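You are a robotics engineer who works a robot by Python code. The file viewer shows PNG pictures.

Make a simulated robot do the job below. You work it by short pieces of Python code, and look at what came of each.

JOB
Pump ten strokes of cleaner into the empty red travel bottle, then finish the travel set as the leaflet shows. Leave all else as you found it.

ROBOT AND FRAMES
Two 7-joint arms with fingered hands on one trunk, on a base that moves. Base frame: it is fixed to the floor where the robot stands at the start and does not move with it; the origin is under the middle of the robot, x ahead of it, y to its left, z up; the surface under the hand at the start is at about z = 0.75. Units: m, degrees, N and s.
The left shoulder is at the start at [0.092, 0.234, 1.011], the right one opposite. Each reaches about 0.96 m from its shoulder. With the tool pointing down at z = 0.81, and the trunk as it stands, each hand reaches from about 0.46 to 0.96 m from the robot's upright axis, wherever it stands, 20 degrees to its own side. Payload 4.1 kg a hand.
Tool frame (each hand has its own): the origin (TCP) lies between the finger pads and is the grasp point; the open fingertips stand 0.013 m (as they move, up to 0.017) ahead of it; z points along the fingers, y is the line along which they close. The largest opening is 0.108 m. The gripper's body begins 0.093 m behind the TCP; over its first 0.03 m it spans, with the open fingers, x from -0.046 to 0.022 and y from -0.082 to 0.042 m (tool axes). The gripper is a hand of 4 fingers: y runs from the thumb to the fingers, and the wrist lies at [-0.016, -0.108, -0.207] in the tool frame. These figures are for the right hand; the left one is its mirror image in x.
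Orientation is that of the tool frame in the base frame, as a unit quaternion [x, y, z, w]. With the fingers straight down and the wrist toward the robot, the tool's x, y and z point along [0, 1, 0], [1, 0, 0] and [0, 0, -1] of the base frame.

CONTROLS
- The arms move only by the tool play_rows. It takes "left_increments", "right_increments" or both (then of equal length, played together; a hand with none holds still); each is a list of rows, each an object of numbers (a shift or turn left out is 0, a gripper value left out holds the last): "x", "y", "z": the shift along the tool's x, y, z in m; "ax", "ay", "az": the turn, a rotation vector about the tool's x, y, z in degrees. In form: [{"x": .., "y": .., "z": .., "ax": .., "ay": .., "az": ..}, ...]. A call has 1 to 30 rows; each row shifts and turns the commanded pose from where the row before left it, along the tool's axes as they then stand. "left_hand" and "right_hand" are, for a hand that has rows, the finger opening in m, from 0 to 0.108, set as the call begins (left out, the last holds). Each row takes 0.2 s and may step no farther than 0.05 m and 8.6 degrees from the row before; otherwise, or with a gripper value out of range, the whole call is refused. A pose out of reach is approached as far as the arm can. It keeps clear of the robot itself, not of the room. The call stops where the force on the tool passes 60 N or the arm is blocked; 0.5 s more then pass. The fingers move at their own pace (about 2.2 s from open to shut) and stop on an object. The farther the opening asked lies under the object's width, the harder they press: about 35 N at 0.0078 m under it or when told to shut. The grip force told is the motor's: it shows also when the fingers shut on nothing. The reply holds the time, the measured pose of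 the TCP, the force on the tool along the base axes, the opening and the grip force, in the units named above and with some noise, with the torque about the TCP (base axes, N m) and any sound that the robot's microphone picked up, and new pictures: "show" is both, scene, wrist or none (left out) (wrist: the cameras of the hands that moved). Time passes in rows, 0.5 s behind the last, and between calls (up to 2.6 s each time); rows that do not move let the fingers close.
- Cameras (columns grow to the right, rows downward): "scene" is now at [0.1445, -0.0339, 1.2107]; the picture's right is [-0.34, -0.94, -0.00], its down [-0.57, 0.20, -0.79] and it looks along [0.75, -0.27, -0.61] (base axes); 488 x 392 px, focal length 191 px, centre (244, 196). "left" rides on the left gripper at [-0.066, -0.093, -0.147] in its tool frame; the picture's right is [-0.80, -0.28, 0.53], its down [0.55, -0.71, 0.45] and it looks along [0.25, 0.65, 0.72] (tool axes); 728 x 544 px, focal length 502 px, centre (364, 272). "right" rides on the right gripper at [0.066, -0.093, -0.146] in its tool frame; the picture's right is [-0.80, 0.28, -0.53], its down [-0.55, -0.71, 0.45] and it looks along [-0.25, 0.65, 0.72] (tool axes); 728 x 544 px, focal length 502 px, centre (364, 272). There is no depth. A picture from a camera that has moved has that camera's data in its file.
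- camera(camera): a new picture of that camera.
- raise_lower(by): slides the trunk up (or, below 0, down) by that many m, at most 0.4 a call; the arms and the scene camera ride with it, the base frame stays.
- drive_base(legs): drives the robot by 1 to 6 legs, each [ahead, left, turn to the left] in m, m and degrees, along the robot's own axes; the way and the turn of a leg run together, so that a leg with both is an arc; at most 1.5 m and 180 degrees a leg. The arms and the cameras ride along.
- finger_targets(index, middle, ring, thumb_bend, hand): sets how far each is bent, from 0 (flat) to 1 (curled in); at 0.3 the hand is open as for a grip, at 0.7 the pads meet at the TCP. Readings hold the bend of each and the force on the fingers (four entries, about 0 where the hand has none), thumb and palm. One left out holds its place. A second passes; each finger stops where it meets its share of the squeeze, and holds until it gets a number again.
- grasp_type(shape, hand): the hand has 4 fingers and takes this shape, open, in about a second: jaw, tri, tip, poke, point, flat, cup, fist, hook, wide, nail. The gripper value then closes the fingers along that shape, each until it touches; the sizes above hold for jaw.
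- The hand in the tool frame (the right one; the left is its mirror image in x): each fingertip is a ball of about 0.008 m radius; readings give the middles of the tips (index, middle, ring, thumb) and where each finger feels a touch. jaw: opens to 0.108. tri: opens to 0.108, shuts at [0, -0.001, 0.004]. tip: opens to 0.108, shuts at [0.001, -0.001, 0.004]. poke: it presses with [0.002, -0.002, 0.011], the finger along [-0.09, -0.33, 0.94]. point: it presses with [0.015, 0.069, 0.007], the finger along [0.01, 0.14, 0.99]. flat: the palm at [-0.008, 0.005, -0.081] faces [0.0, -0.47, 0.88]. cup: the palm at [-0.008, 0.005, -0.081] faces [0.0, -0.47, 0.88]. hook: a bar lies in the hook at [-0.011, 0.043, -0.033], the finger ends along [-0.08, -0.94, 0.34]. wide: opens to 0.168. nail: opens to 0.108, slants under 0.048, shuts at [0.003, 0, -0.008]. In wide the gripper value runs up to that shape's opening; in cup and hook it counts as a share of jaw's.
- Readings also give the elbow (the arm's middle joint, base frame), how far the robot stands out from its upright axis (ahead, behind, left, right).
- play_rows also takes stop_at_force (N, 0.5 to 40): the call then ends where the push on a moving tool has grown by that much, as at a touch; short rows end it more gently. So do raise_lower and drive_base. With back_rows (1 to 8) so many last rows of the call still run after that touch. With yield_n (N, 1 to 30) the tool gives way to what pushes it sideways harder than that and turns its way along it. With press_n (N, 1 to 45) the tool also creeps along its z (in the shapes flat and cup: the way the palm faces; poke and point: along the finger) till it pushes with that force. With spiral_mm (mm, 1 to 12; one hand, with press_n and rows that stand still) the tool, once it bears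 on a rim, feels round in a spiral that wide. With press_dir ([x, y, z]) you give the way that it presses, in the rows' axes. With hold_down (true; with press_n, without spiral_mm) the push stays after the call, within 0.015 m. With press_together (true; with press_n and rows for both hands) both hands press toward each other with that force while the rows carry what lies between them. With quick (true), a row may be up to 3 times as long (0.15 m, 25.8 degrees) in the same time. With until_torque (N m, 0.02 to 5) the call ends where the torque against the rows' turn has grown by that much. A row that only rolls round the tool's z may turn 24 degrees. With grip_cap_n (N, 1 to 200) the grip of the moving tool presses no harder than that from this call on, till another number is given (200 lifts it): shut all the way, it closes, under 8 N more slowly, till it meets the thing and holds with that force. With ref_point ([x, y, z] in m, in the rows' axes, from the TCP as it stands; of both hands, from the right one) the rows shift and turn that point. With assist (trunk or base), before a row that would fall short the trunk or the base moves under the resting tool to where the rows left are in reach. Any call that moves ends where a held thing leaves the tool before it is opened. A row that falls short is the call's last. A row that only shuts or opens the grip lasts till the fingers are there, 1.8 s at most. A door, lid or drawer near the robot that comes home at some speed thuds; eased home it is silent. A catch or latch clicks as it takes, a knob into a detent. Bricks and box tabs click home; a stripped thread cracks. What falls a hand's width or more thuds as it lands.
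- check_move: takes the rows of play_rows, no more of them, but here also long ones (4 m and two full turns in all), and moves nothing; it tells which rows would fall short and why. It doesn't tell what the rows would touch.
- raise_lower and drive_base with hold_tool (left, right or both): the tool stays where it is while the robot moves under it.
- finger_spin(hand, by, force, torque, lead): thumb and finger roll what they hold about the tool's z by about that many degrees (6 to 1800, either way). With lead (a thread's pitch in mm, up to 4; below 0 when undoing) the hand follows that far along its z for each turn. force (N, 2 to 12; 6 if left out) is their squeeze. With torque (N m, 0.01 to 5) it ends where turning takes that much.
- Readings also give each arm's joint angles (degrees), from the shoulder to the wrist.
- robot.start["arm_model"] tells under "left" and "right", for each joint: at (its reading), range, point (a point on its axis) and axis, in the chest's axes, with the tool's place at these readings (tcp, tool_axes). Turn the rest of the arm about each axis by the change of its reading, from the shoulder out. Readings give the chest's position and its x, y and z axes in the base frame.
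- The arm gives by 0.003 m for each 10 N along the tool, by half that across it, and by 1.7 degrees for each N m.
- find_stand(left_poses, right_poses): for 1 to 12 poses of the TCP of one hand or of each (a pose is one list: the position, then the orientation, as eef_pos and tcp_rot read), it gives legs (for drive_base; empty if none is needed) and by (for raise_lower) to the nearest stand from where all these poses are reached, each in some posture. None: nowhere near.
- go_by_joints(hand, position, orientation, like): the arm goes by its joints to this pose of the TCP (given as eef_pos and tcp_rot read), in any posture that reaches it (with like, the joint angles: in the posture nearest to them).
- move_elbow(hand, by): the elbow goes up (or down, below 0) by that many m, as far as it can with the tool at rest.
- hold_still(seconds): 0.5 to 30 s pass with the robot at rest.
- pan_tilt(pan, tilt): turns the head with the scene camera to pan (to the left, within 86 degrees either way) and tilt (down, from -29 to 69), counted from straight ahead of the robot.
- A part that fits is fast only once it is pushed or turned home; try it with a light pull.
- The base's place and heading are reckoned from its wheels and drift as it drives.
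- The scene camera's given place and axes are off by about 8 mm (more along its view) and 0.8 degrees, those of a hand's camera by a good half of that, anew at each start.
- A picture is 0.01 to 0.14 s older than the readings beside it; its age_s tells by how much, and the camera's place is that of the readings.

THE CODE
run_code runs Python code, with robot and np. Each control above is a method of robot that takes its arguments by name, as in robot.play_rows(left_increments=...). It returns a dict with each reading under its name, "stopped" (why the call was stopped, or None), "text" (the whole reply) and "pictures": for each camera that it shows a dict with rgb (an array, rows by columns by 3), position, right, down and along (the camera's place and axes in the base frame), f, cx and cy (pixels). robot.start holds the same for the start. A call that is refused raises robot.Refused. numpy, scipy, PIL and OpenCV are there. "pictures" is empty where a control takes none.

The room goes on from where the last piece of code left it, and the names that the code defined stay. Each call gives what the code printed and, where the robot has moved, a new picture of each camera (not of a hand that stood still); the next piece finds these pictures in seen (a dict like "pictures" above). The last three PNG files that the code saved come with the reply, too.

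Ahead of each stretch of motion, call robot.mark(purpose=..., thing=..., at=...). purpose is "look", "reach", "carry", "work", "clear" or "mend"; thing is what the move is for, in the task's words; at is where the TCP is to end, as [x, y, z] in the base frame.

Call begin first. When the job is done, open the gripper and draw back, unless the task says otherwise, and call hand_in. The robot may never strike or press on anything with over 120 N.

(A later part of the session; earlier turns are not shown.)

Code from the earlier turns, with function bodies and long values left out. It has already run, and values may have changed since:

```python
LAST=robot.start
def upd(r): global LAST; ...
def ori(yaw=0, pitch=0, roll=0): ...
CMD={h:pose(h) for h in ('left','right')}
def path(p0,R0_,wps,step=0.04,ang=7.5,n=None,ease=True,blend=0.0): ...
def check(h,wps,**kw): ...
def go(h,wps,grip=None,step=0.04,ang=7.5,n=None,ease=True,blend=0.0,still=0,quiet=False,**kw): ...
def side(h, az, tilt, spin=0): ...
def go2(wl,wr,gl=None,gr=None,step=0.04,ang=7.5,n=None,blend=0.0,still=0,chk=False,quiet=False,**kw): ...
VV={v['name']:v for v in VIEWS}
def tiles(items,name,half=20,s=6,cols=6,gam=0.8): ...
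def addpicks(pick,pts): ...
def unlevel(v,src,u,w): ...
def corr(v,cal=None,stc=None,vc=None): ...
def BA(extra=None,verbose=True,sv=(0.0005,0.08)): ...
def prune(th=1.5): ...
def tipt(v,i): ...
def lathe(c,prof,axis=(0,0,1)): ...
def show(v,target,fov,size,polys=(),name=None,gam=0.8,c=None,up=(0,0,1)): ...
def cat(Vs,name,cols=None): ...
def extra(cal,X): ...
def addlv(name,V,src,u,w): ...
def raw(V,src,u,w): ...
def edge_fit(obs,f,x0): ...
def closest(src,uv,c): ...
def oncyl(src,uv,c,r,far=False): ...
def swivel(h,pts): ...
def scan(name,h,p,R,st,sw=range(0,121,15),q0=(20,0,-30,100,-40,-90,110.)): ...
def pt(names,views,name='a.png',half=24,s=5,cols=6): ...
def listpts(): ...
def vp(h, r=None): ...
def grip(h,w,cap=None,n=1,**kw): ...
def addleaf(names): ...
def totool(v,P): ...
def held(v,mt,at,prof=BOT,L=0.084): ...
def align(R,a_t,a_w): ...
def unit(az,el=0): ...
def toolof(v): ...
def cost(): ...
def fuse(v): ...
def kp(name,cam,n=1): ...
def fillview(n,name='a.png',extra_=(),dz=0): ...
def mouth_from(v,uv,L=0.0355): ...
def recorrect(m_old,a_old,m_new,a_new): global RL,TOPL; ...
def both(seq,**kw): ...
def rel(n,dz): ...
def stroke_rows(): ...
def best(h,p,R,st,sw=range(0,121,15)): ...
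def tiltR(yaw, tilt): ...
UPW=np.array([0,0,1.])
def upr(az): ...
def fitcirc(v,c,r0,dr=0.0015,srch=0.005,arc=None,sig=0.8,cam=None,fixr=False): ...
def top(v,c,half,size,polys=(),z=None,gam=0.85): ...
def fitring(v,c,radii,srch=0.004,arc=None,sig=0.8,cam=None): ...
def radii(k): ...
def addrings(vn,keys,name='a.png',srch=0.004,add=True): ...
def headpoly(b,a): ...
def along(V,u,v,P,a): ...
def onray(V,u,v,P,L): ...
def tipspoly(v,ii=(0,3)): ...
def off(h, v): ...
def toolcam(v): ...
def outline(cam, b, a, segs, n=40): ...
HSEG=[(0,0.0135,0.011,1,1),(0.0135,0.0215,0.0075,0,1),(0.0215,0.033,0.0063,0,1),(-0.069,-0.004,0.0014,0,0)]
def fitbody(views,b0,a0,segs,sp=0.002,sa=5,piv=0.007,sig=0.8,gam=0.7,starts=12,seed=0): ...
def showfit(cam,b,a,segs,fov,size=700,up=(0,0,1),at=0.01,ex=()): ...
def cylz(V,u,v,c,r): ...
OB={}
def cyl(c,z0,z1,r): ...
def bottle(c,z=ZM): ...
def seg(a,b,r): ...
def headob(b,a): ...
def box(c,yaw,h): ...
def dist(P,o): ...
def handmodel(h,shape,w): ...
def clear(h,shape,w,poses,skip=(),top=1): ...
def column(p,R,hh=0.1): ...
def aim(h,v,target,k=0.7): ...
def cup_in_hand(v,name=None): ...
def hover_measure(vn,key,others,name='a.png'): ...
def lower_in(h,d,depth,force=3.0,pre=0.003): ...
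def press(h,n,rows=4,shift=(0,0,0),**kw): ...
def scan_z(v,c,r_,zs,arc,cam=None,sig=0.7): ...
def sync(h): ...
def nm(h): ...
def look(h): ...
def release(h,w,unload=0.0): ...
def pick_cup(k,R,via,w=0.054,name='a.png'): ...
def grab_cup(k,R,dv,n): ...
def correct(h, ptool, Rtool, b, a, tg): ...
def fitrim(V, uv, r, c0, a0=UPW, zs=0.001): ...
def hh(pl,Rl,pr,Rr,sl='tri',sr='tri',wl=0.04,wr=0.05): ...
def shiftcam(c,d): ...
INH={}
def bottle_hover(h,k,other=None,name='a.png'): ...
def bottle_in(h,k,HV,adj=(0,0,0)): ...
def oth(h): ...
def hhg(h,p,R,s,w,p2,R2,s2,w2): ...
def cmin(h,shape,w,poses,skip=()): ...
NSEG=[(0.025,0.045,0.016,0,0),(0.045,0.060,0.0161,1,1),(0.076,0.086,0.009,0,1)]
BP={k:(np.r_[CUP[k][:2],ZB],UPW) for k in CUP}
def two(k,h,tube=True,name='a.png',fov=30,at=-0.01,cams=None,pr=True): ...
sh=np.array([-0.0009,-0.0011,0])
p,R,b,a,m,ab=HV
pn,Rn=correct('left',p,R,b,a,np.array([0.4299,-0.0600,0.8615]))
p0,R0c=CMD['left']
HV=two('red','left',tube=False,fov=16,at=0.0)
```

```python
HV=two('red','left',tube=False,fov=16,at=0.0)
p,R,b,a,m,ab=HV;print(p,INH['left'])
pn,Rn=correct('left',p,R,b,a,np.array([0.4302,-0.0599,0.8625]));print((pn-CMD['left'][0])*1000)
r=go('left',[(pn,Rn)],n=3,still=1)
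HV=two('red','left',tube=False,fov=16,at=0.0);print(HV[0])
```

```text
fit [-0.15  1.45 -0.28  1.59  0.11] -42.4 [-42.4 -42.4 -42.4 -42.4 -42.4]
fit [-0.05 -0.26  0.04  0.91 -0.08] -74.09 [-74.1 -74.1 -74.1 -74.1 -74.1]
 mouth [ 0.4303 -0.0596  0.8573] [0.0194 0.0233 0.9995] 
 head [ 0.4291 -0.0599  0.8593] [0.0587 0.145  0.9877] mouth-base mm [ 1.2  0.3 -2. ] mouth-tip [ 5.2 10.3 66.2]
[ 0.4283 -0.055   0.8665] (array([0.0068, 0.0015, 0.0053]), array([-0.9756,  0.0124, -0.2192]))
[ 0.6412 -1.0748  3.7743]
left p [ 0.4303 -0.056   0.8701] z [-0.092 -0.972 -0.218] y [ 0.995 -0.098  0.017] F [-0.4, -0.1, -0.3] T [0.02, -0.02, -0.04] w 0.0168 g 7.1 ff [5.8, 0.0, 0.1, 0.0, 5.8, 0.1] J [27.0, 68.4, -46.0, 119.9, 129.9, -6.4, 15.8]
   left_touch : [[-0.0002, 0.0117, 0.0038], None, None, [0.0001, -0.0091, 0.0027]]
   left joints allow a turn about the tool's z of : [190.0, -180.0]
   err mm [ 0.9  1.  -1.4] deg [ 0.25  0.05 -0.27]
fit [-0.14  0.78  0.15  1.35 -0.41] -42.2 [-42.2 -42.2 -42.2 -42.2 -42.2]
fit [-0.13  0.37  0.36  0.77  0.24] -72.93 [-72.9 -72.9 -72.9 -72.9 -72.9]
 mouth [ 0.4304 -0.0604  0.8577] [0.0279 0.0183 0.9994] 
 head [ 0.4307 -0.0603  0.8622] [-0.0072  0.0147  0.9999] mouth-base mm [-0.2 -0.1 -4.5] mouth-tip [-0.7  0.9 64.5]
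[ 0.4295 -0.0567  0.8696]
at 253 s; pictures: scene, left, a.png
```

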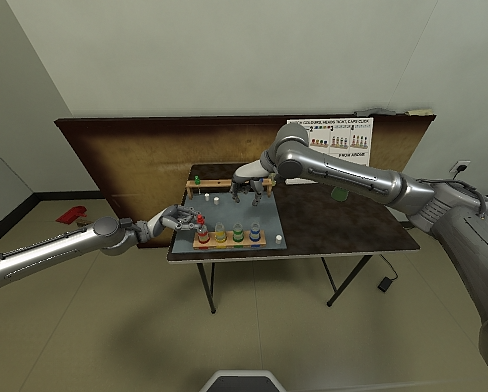

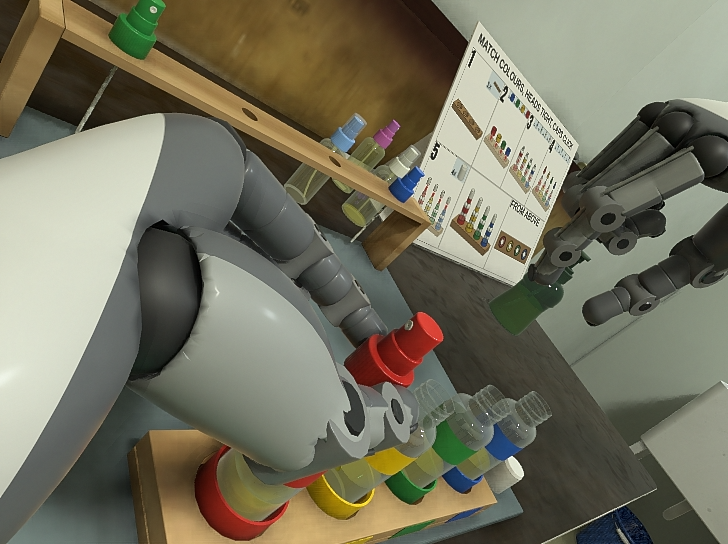

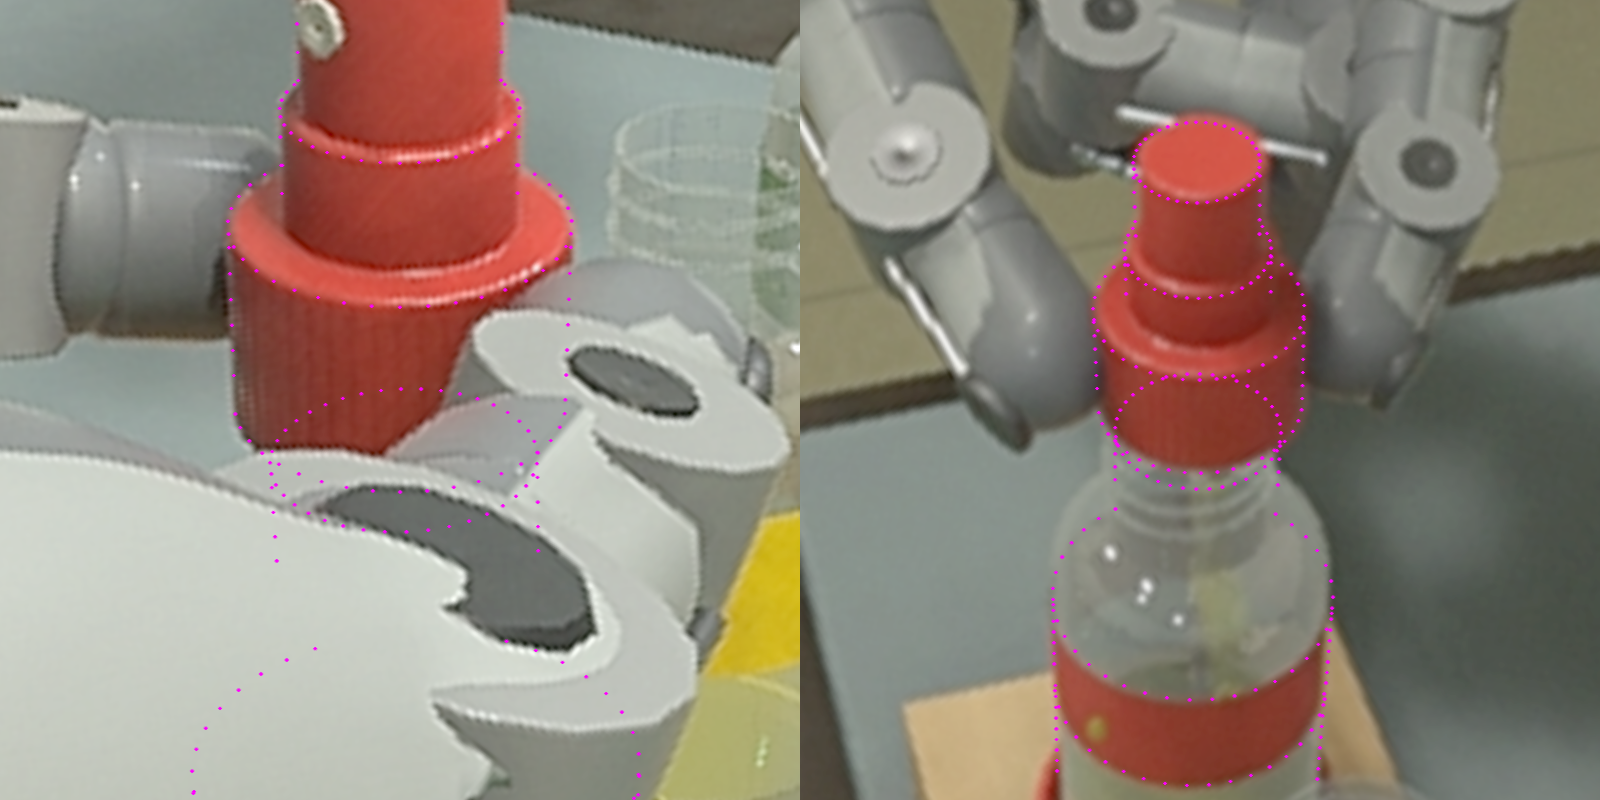

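```python
p0,R0c=CMD['left'];sh=np.array([-0.0007,0.0,0])
r=go('left',[(p0+sh+[0,0,-0.002],R0c),(p0+sh+[0,0,-0.017],R0c)],step=0.002,ease=False,stop_at_force=2.0)
print((CMD['left'][0]-p0)*1000)
HV=two('red','left',tube=False,fov=16,at=0.003);print(HV[0])
```

```text
STOPPED: stopped in row 9 (left hand): the force on the tool changed by as much as was asked; the commanded pose now lies on the row's line, as far along as the tool got
left p [ 0.4288 -0.0555  0.8579] z [-0.092 -0.971 -0.219] y [ 0.995 -0.097  0.014] F [-0.8, -0.4, 2.0] T [0.0, 0.0, 0.0] w 0.0187 g 7.1 ff [6.4, 0.0, 0.0, 0.1, 6.4, 0.0] J [24.8, 66.6, -44.3, 118.5, 129.0, -8.0, 14.9]
   left_touch : [[-0.001, 0.012, 0.0045], None, None, [-0.0008, -0.0107, 0.0037]]
   left joints allow a turn about the tool's z of : [190.0, -180.0]
   stopped in row 9 (left hand) : the force on the tool changed by as much as was asked; the commanded pose now lies on the row's line, as far along as the tool got
   err mm [0.1 1.5 3.4] deg [ 0.32  0.22 -0.2 ]
[ -0.6208   1.5325 -14.7141]
fit [ 0.18  0.38  0.41 -1.18 -0.85] -40.78 [-40.8 -40.8 -40.8 -40.8 -40.8]
fit [-0.29 -0.18  0.34 -0.52  0.11] -73.83 [-73.8 -73.8 -73.8 -73.8 -73.8]
 mouth [ 0.4308 -0.0615  0.858 ] [ 0.0313 -0.0265  0.9992] 
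 head [ 0.4299 -0.0592  0.8503] [-0.0077  0.0065  0.9999] mouth-base mm [ 0.9 -2.4  7.7] mouth-tip [ 0.4 -1.9 76.7]
[ 0.429  -0.0555  0.8573]
at 256 s; pictures: scene, left, a.png
```

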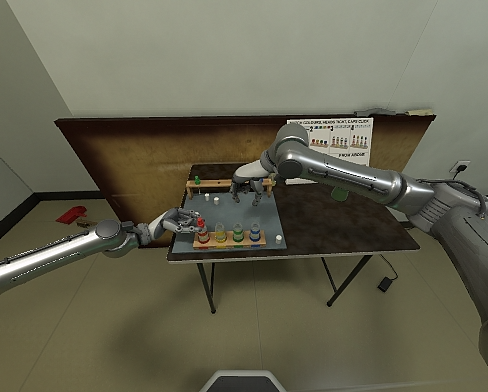

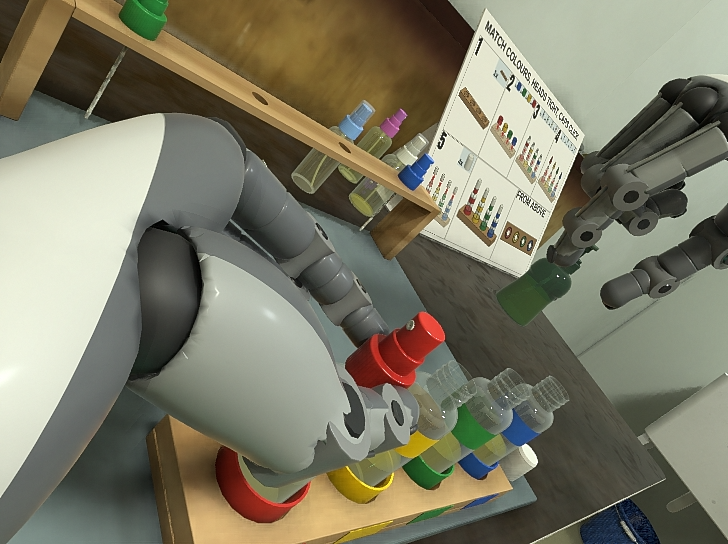

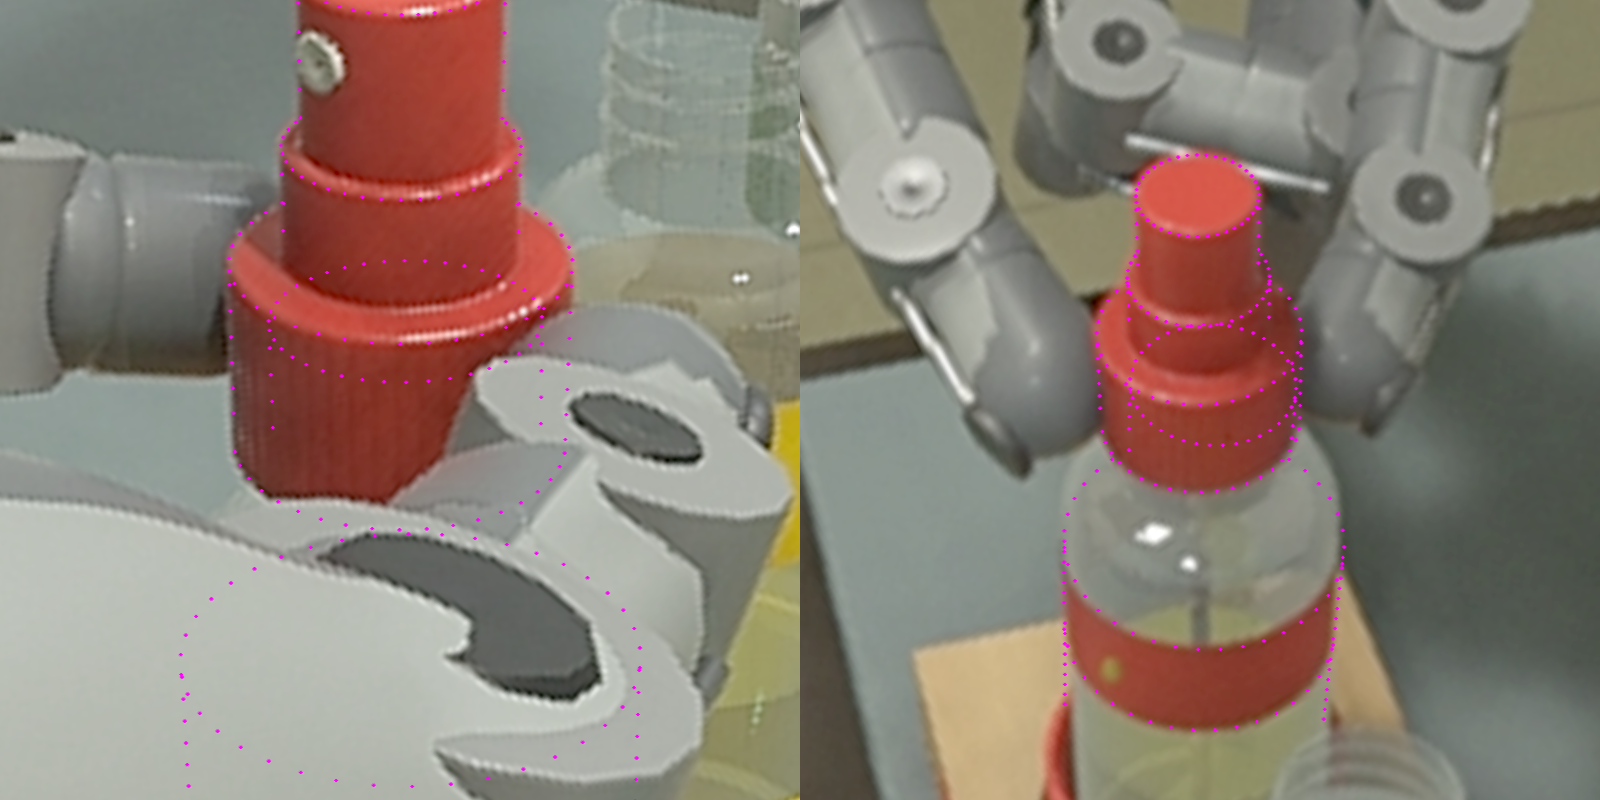

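```python
p,R,b,a,m,ab=HV;HB={'red':b.copy()}
OB['Hred']=[cyl(b,b[2],b[2]+0.0135,0.011),cyl(b,b[2],b[2]+0.033,0.0075)]
Rhold=side('left',-95,70);PC=np.array([0,0.001,0.004])
phold=np.array([0.4295,-0.0594,0.8105])-Rhold.apply(PC);phold=CMD['left'][0]+phold-p
RS=ori(90);hr=np.r_[b[:2],0.903]
wl=[(phold,Rhold)];wr=[(hr+[0.008,-0.03,0.008],RS),(hr,RS)]
print(phold,clear('left','tip',0.046,path(*CMD['left'],wl,step=0.005),top=3),hh(phold,Rhold,hr-[0,0,0.046],RS,'tip','tip',0.03,0.04),clear('right','tip',0.04,path(*CMD['right'],wr,step=0.005),top=2))
r=go2(wl,wr+[(hr-[0,0,0.046],RS)],chk=True)
if 'every row' in r['text']:
    robot.mark(purpose='reach',thing='red bottle',at=phold.tolist())
    release('left',0.046,0.001)
    go2(wl,wr,step=0.025,blend=0.5,still=1)
    nl=look('left');nr=look('right');cl=corr(VV[nl],vc=np.zeros(6));cr=corr(VV[nr],vc=np.zeros(6))
    b,a=fitbody([cl,cr],b,UPW,HSEG[:3],sp=0.001,sa=2,piv=0.007);print(b,a)
    bb,ab=fitbody([cl,cr],*BP['red'],NSEG[:2],sp=[0.001,0.001,0.0005],sa=1.2,piv=0.04);print(bb,ab)
    pl,Rl=VV[nl]['tool'];print('bottle in left tool',Rl.inv().apply(bb+0.039*ab-pl))
    cat([showfit(c_,b,a,HSEG[:3],36,800,at=-0.015,ex=[np.vstack([outline(c_,bb,ab,NSEG[:2])[0]]*2)]) for c_ in(cl,cr)],'a.png')
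```

```text
[ 0.4286 -0.0556  0.8113] 6.3:bred/index 7.1:holder/ring 10.6:Hred/index (np.float64(20.8), 'index', 'index') 12.7:Hred/index 36.7:bred/index
6 every row is in reach
left fingertips at the last pose, as now bent (base frame): [[0.446, -0.061, 0.812], [0.431, 0.007, 0.825], [0.431, 0.021, 0.811], [0.413, -0.057, 0.811]]
right fingertips at the last pose, as now bent (base frame): [[0.431, -0.031, 0.85], [0.442, -0.063, 0.906], [0.459, -0.067, 0.915], [0.434, -0.087, 0.852]]
left p [ 0.4289 -0.0549  0.8127] z [-0.081 -0.938 -0.338] y [ 0.996 -0.086  0.   ] F [-0.9, -0.8, 0.2] T [-0.01, -0.01, 0.0] w 0.045 g 0.0 ff [0.0, 0.1, 0.1, 0.0, 0.0, 0.0] J [35.3, 69.3, -61.7, 118.0, 126.7, 0.6, 15.0]
right p [ 0.4314 -0.0585  0.9005] z [-0.004 -0.006 -1.   ] y [-0.004  1.    -0.006] F [0.5, -0.3, -0.2] T [0.02, 0.02, -0.03] w 0.0372 g 0.0 ff [0.0, 0.0, 0.0, 0.1, 0.0, 0.0] J [71.4, 24.5, -60.9, 103.3, 78.5, -65.3, -2.7]
   left joints allow a turn about the tool's z of : [0.0, -180.0]
   right joints allow a turn about the tool's z of : [160.0, -160.0]
   left err mm [0.3 0.7 1.4] deg [-0.24  0.01  0.05]
   right err mm [ 1.5  0.7 -2.5] deg [-0.34  0.23  0.23]
fit [-1.53  0.17 -0.66  0.71  0.5 ] -64.12 [-64.1 -64.1 -64.1 -64.1 -64.1]
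[ 0.4284 -0.0591  0.8496] [-0.0075  0.0131  0.9999]
fit [-1.11  2.22 -1.18  0.96  1.45] -55.53 [-55.5 -55.5 -55.5 -55.5 -55.5]
[ 0.4287 -0.0597  0.7704] [-0.005   0.0145  0.9999]
bottle in left tool [0.0024 0.0002 0.0043]
at 259 s; pictures: scene, right, left, a.png
```

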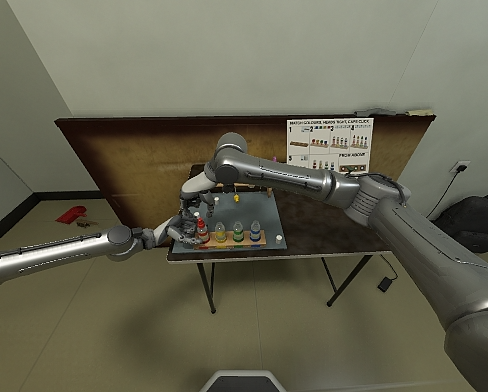

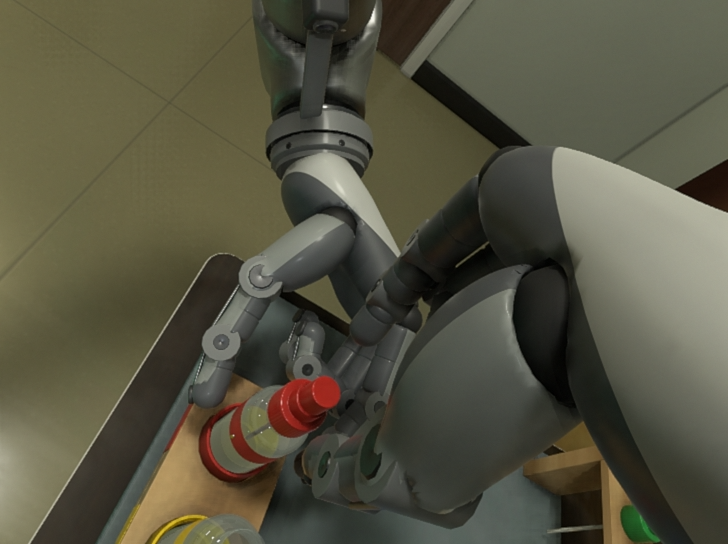

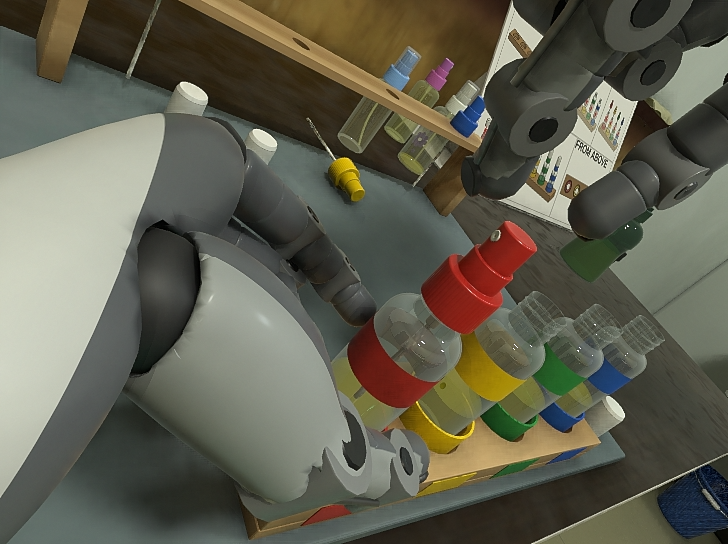

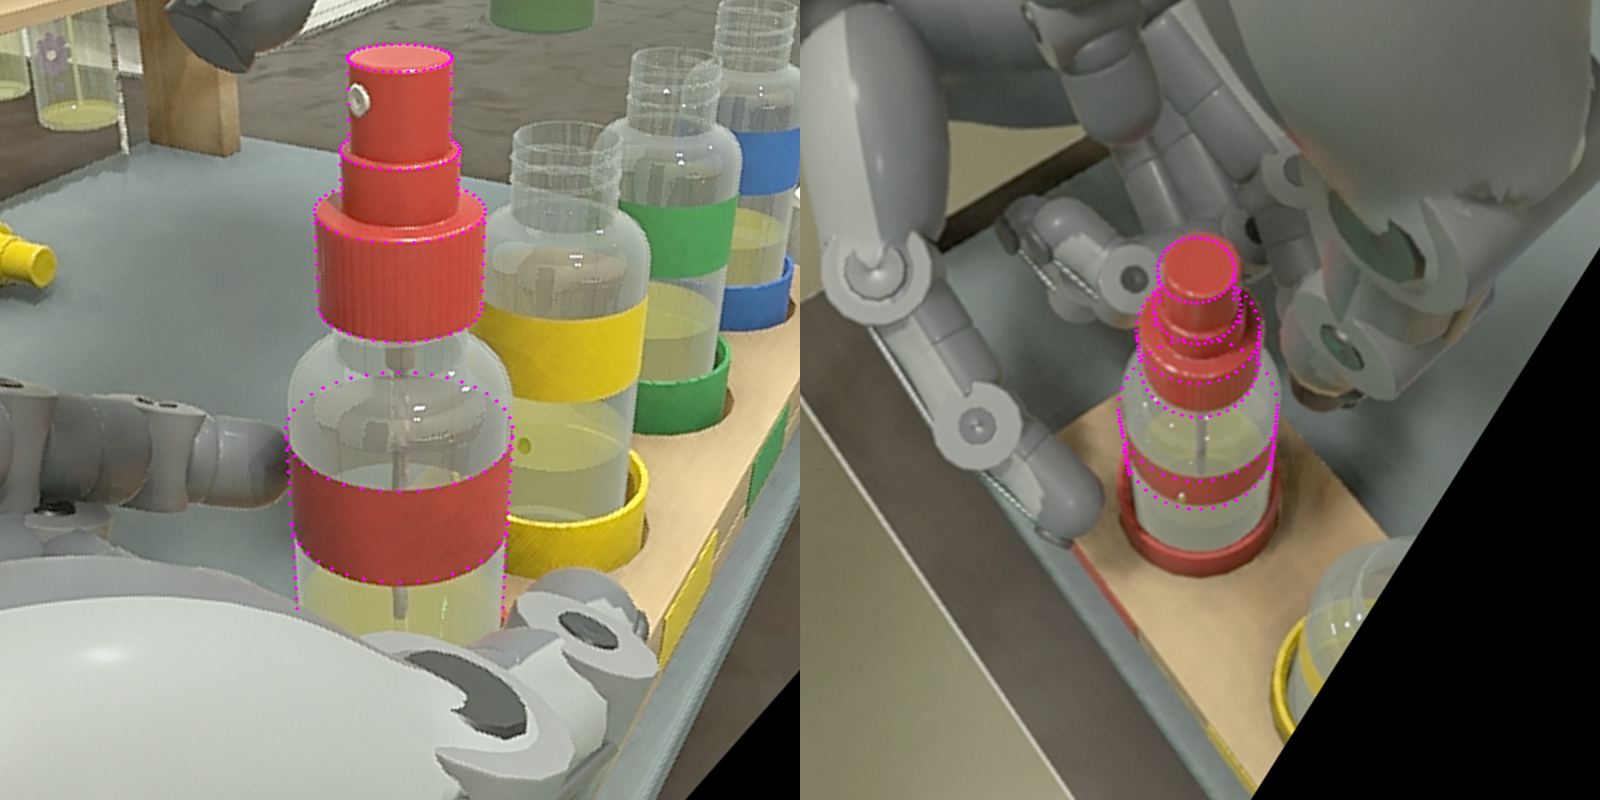

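```python
br,ar=fitbody([cr],b,a,HSEG[:3],sp=[0.001,0.001,0.0003],sa=0.7,piv=0.007);print(br)
pr,Rr=VV[nr]['tool'];t=br+0.0078*ar-RS.apply([0,0.0005,0.004])
r=grip('left',0.0,cap=16,n=2)
robot.mark(purpose='reach',thing='red head',at=t.tolist())
go('right',[(CMD['right'][0]+t-pr,RS)],step=0.014,grip=0.031,still=1)
def headstate(k,h,name='a.png',b0=None,fov=26):
    # h: the holding hand, whose camera sees the head from the side
    n=look(h);c=corr(VV[n],vc=np.zeros(6))
    bb,ab=fitbody([c],*BP[k],NSEG[:2],sp=[0.001,0.001,0.0005],sa=1.2,piv=0.05);BP[k]=(bb,ab)
    b,a=fitbody([c],bb+ab*(b0 or 0.078),ab,HSEG[:3],sp=[0.0004,0.0004,0.002],sa=1.2,piv=0.007)
    print(' collar above the foot mm',round((b-bb)@ab*1000,2),'off',((b-bb-ab*((b-bb)@ab))*1000).round(1),'tilt',round(np.degrees(np.arccos(min(1,a@ab))),1),'b',b)
    V=showfit(c,b,a,HSEG[:3],fov,800,at=0.0,ex=[np.vstack([outline(c,bb,ab,NSEG[:2])[0]]*2)])
    c2=corr(VV[look(oth(h))],vc=np.zeros(6));cat([V,show(None,b,fov+4,800,c=c2)],name);return b,a
b,a=headstate('red','left')
```

```text
fit [ 0.86  0.57  0.03 -0.37 -0.48] -33.7 [-33.7 -33.7 -33.7 -33.7 -33.7]
[ 0.4292 -0.0585  0.8497]
left p [ 0.4288 -0.0548  0.8125] z [-0.083 -0.937 -0.338] y [ 0.996 -0.088 -0.002] F [0.4, 0.2, 0.4] T [0.01, 0.0, 0.0] w 0.0244 g 16.1 ff [15.2, 0.0, 0.0, 0.0, 15.1, 0.1] J [35.3, 69.3, -61.7, 118.0, 126.7, 0.5, 15.0]
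   left_mean force : [0.07, 0.11, 0.17]
   left_touch : [[-0.0017, 0.0135, 0.005], None, None, [0.0015, -0.0169, 0.0031]]
   right_mean force : [0.14, 0.0, 0.25]
   left joints allow a turn about the tool's z of : [0.0, -180.0]
   tips [[-0.0008, 0.0184, 0.0046], [0.0092, -0.0027, -0.0604], [0.0269, -0.0077, -0.0677], [0.0016, -0.0211, 0.0028]]
right p [ 0.4323 -0.0595  0.8624] z [-0.002 -0.006 -1.   ] y [-0.002  1.    -0.006] F [-0.4, 0.4, 0.0] T [0.01, -0.01, 0.02] w 0.0311 g 0.0 ff [0.0, 0.0, 0.1, 0.0, 0.0, 0.0] J [68.2, 23.7, -63.2, 102.5, 75.2, -63.0, -4.0]
   left_touch : [[-0.001, 0.014, 0.0052], None, None, [0.001, -0.0169, 0.0027]]
   right joints allow a turn about the tool's z of : [160.0, -160.0]
   err mm [ 4.4 -0.5 -1.4] deg [-0.34  0.11  0.11]
fit [-2.93  1.35 -0.28 -0.2   3.95] -25.51 [-25.5 -25.5 -25.5 -25.3 -25.3]
fit [-0.45  0.16  1.92  0.55  0.87] -36.34 [-36.3 -36.3 -36.3 -36.3 -36.3]
 collar above the foot mm 79.94 off [-0.3  0.1 -0. ] tilt 1.0 b [ 0.4251 -0.06    0.8512]
at 262 s; pictures: scene, right, left, a.png
```

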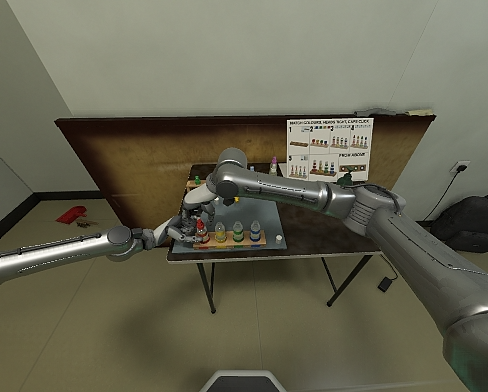

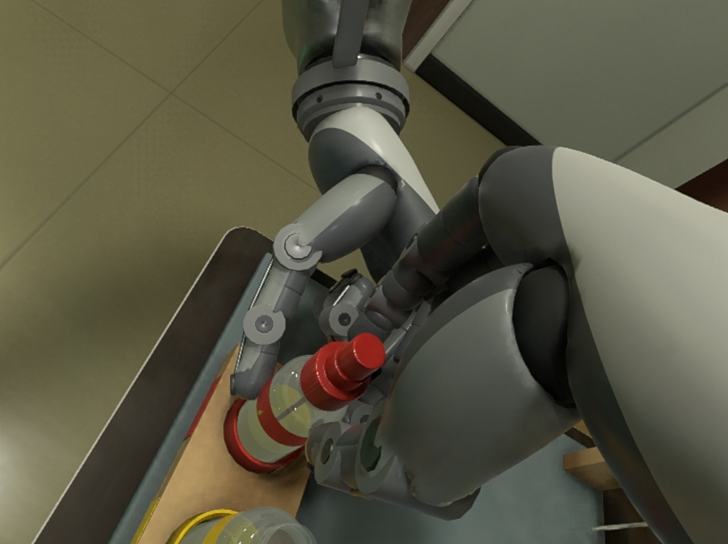

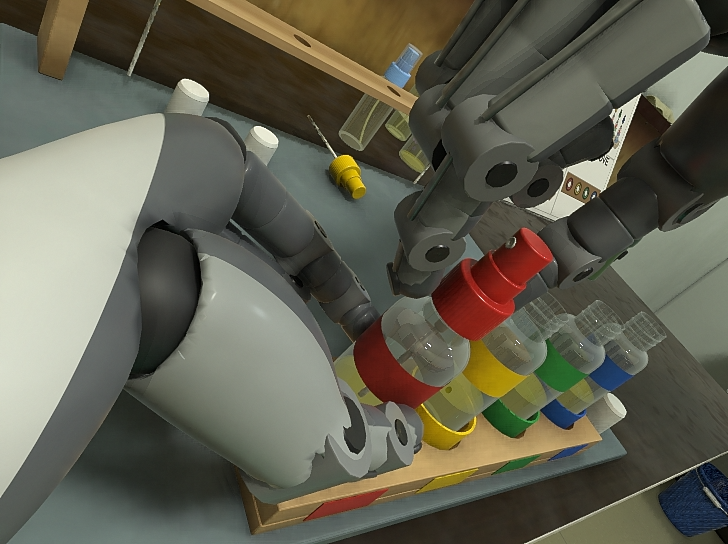

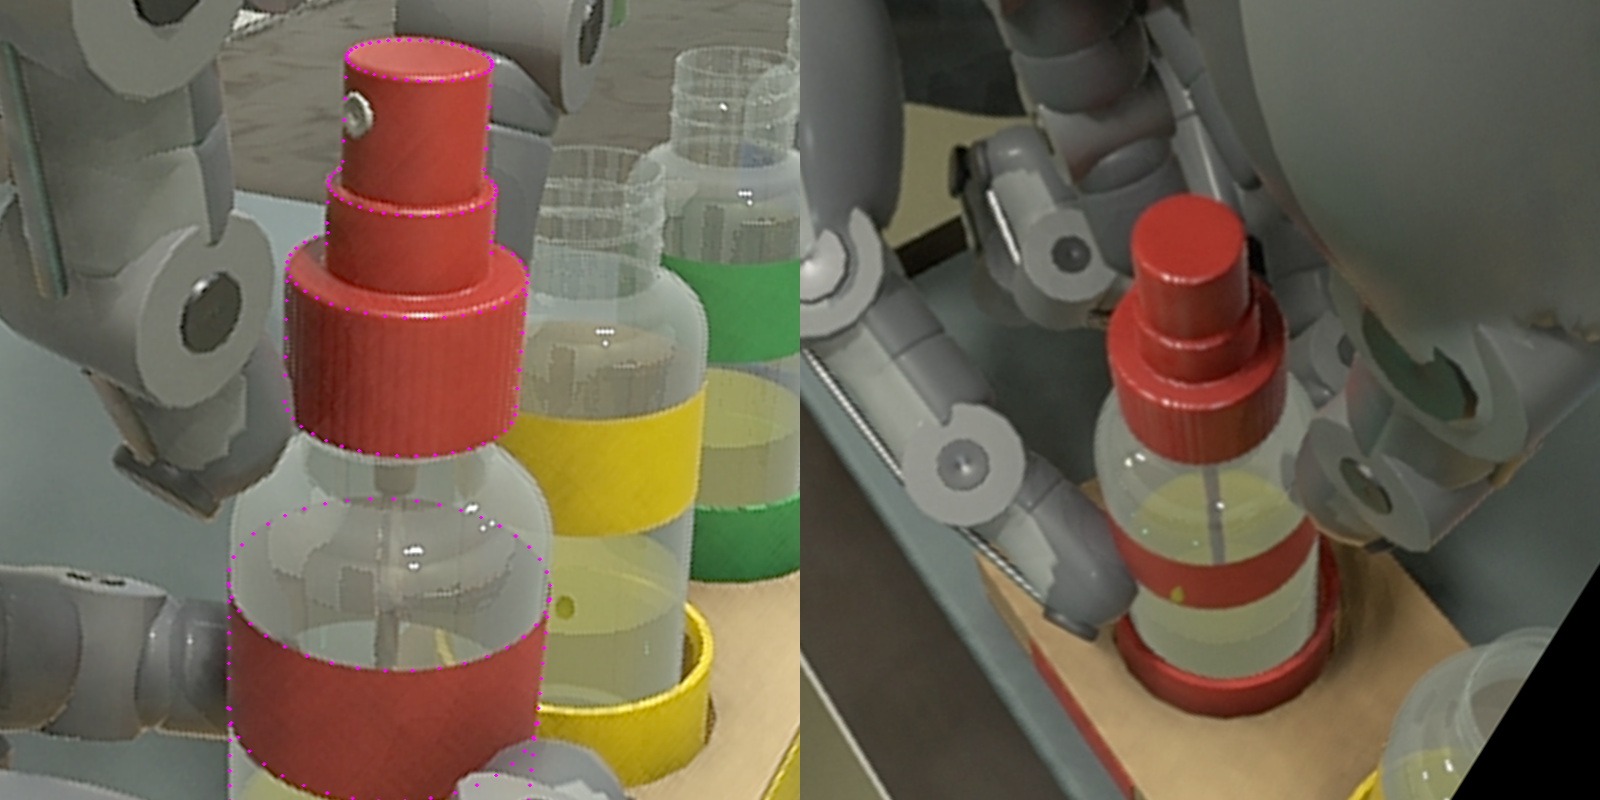

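```python
def both(k,h,name='a.png',b0=0.079,fov=30,show_=True):
    # h holds the bottle, the other hand is at the head
    nh=look(h);ns=look(oth(h));ch=corr(VV[nh],vc=np.zeros(6));cs=corr(VV[ns],vc=np.zeros(6))
    ph,Rh=VV[nh]['tool'];ps,Rs=VV[ns]['tool']
    S=NSEG[:2]+[(h0+b0,h1+b0,r,lo,up) for h0,h1,r,lo,up in HSEG[:3]]
    bb,ab=fitbody([ch,cs],*BP[k],S,sp=[0.0015,0.0015,0.0008],sa=2.5,piv=0.06);BP[k]=(bb,ab)
    b,a=fitbody([cs],bb+b0*ab,ab,HSEG[:3],sp=[0.001,0.001,0.0004],sa=0.7,piv=0.007)
    cm=Rs.inv().apply(b+0.00675*a-ps)
    print(' foot',bb,'axis',ab,'collar',bb+b0*ab,'\n collar middle in the screwing tool mm',(cm*1000).round(1),'bottle in the holding tool',(Rh.inv().apply(bb+0.039*ab-ph)*1000).round(1))
    if show_:cat([showfit(c_,bb,ab,S,fov,800,at=0.07) for c_ in(ch,cs)],name)
    return bb,ab,cm,ps,Rs
X=both('red','left');print(X[3],CMD['right'][0],CMD['left'][0])
```

```text
fit [-0.38  0.69  0.99  0.11  0.32] -56.79 [-56.8 -56.8 -56.8 -56.8 -56.8]
fit [ 0.98  0.3   0.19  0.2  -0.15] -35.26 [-35.3 -35.3 -35.3 -35.3 -35.3]
 foot [ 0.4293 -0.0594  0.7724] axis [-0.0558  0.0012  0.9984] collar [ 0.4249 -0.0593  0.8513] 
 collar middle in the screwing tool mm [5.8 0.7 4.3] bottle in the holding tool [ 0.2 -1.1  4.1]
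[ 0.4314 -0.0597  0.8625] [ 0.4279 -0.059   0.8638] [ 0.4286 -0.0556  0.8113]
at 262 s; pictures: a.png
```

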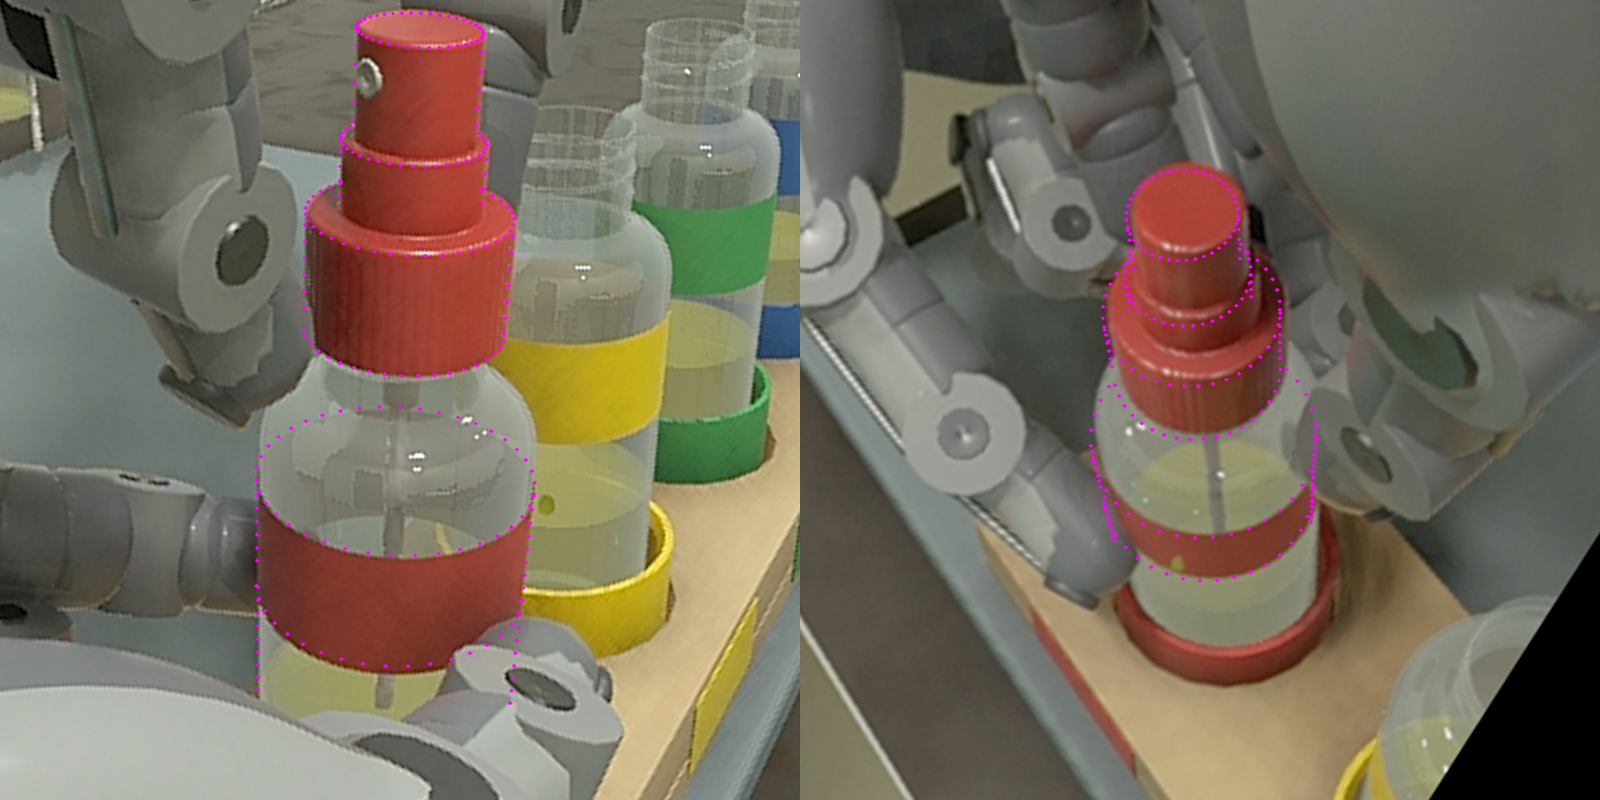

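```python
bb,ab,cm,ps,Rs=X
pl=VV[[k for k in VV if VV[k].get('cam')=='left'][-1]]['tool']
pn,Rn=correct('left',pl[0],pl[1],bb,ab,bb);print((pn-CMD['left'][0])*1000)
robot.mark(purpose='work',thing='red head',at=ps.tolist())
go2([(pn,Rn)],[(CMD['right'][0]+[-0.0008,0.0003,0],RS)],n=2)
BP['red']=(bb,UPW);X=both('red','left')
```

```text
[ 2.2594 -0.0499 -0.0151]
left p [ 0.4323 -0.0555  0.8135] z [-0.096 -0.937 -0.336] y [ 0.995 -0.08  -0.062] F [-0.1, 0.0, 0.3] T [-0.02, 0.0, -0.02] w 0.0244 g 15.5 ff [15.1, 0.0, 0.0, 0.0, 15.1, 0.1] J [40.4, 70.2, -67.2, 117.6, 129.5, 1.5, 17.1]
right p [ 0.4296 -0.0584  0.8621] z [-0.002 -0.006 -1.   ] y [-0.002  1.    -0.006] F [0.6, 0.6, 0.1] T [-0.02, -0.02, 0.01] w 0.0311 g 0.0 ff [0.1, 0.0, 0.0, 0.1, 0.0, 0.0] J [68.2, 23.6, -63.2, 102.6, 75.1, -63.0, -3.7]
   left_touch : [[-0.0011, 0.0142, 0.0058], None, None, [0.0009, -0.0175, 0.0034]]
   left joints allow a turn about the tool's z of : [190.0, -180.0]
   right joints allow a turn about the tool's z of : [160.0, -160.0]
   left err mm [1.4 0.1 2.2] deg [-0.12  0.35  0.44]
   right err mm [ 2.5  0.3 -1.7] deg [-0.34  0.11  0.11]
fit [ 0.35  0.99  1.01 -0.   -0.08] -54.0 [-54.  -53.3 -53.3 -53.2 -51.8]
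fit [-1.23 -1.67 -0.29 -0.43  0.3 ] -32.34 [-32.3 -32.3 -32.3 -32.3 -32.3]
 foot [ 0.4296 -0.0584  0.7734] axis [ 0.0014 -0.0002  1.    ] collar [ 0.4297 -0.0584  0.8524] 
 collar middle in the screwing tool mm [ 0.4 -1.2  3.9] bottle in the holding tool [ 0.  -1.8  3.1]
at 263 s; pictures: scene, left, a.png
```

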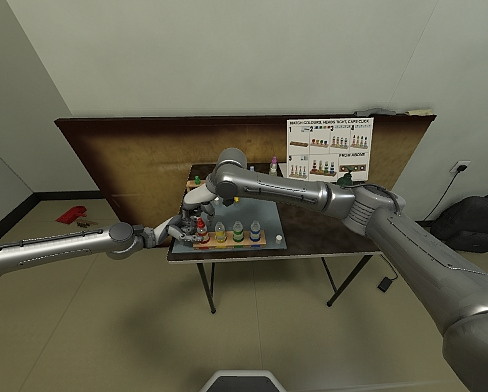

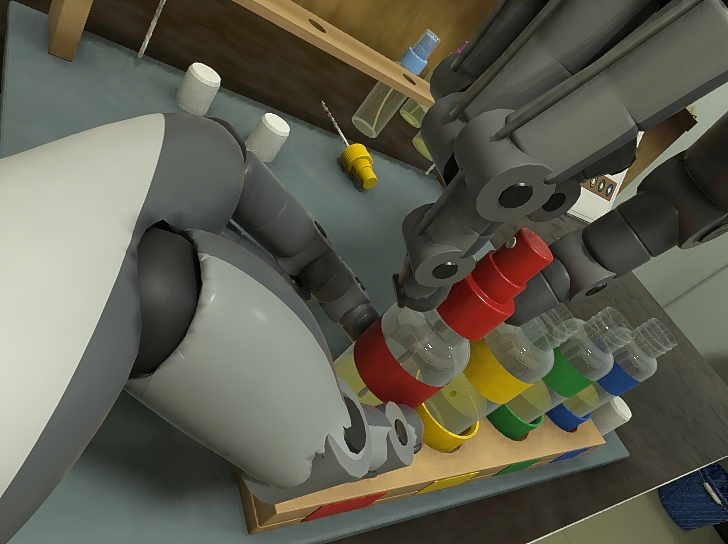

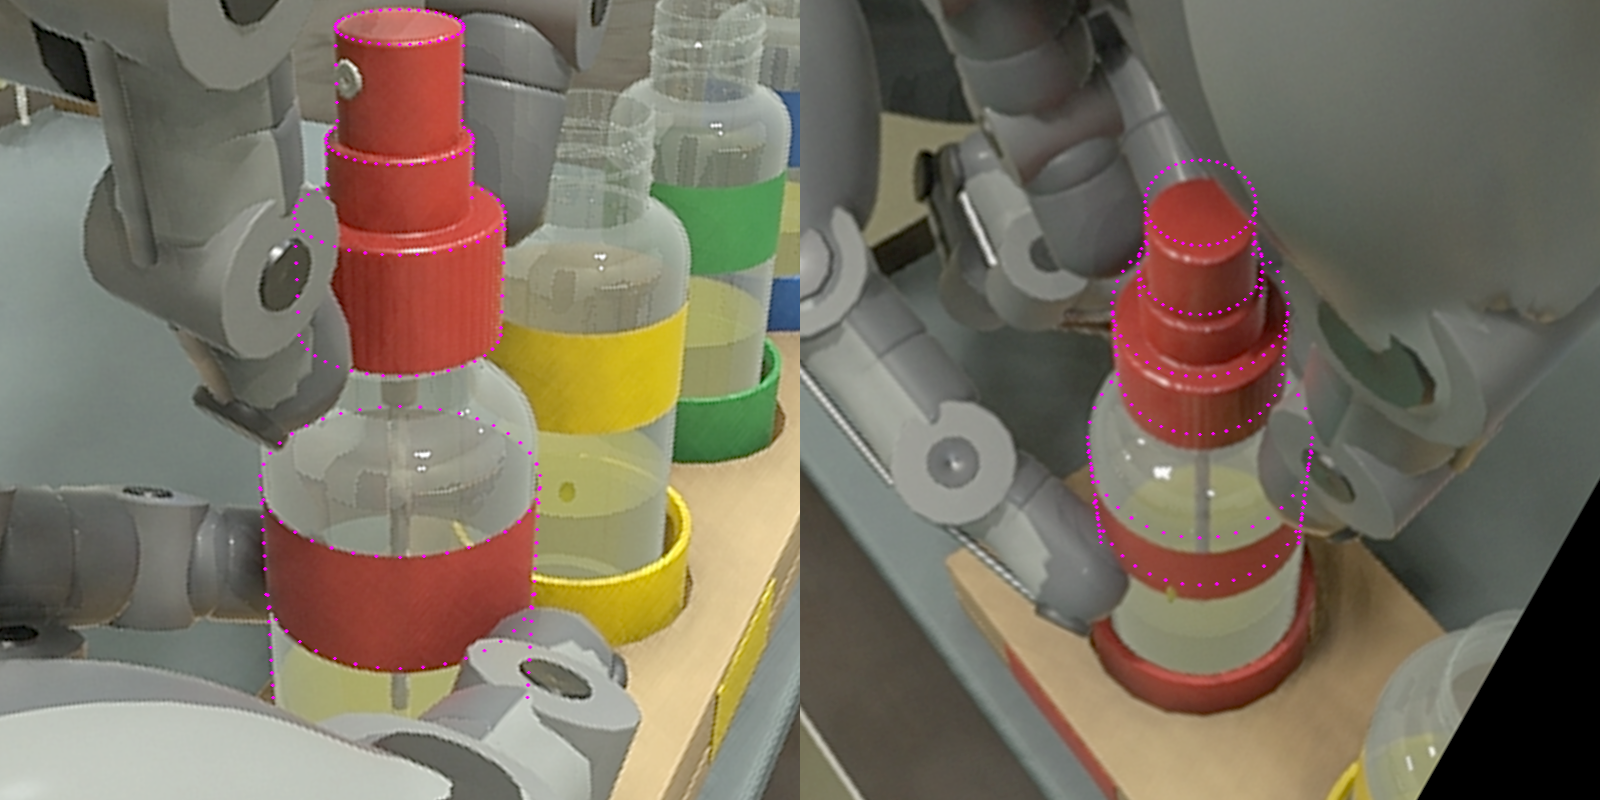

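```python
r=upd(robot.finger_spin(hand='right',by=900,force=6,torque=0.1,lead=2.5));print(r['text'][:2500]);sync('right')
b,a=headstate('red','left')
```

```text
clock: 334.1
left_eef_pos: [0.4319, -0.0553, 0.8139]
left_tcp_rot: [0.588, 0.567, -0.44, 0.372]
left_ft_force: [0.5, -0.7, 1.2]
left_mean force: [-0.88, -0.46, 0.79]
left_ft_torque: [-0.03, 0.0, -0.02]
left_grip_width: 0.0231
left_grip_force: 16.6
left_shape: tip
left_bend: [0.61, 1.0, 1.0, 0.59]
left_finger forces: [16.3, 0.0, 0.0, 0.1, 16.0, 0.1]
left_fingertips: [[-0.0003, 0.0188, 0.0045], [0.0093, -0.0023, -0.0635], [0.0266, -0.0039, -0.072], [0.0016, -0.0211, 0.0028]]
left_touch: [[-0.0003, 0.0141, 0.0039], -, -, [0.0009, -0.0153, 0.0041]]
left_joint angles: [40.5, 70.4, -67.3, 117.8, 129.6, 1.5, 17.1]
left_elbow: [0.1368, 0.3681, 1.047]
right_eef_pos: [0.4335, -0.0607, 0.8589]
right_tcp_rot: [-0.121, 0.992, -0.014, -0.011]
right_ft_force: [0.5, 0.9, 0.2]
right_mean force: [1.06, -0.02, 0.26]
right_ft_torque: [0.01, 0.03, -0.02]
right_grip_width: 0.0455
right_grip_force: 0.1
right_shape: tip
right_bend: [0.53, 0.93, 0.95, 0.51]
right_finger forces: [0.0, 0.1, 0.1, 0.1, 0.1, 0.0]
right_fingertips: [[0.0001, 0.0298, 0.0037], [-0.0088, -0.0037, -0.0508], [-0.0276, -0.007, -0.0601], [-0.0036, -0.0318, 0.0011]]
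right_joint angles: [60.5, 13.4, -47.2, 94.2, 76.9, -82.5, -25.6]
right_elbow: [0.3081, -0.4422, 0.9681]
trunk travel left (down, up): [-0.641, 0.299]
robot x, y, heading: [-0.1226, -0.1994, -0.3]
stands out: [0.649, 0.289, 0.642, 0.317]
chest position: [-0.1173, -0.1974, 1.1338]
chest axes: [[1.0, -0.0032, -0.0041], [0.0032, 1.0, -0.0017], [0.0041, 0.0017, 1.0]]
head pan, tilt: [0.0, 42.1]
fingers rolled: 706.0
strokes: 7
fit [ 0.02 -1.49  0.74 -2.26  0.73] -24.7 [-24.7 -24.7 -24.7 -24.7 -24.7]
fit [-0.61 -0.62 -3.03 -1.99  0.42] -28.05 [-28.1 -28.1 -28.1 -28.1 -28.1]
 collar above the foot mm 75.01 off [-0.6 -0.5 -0. ] tilt 2.0 b [ 0.4287 -0.0614  0.8491]
at 334 s; pictures: scene, right, a.png
```

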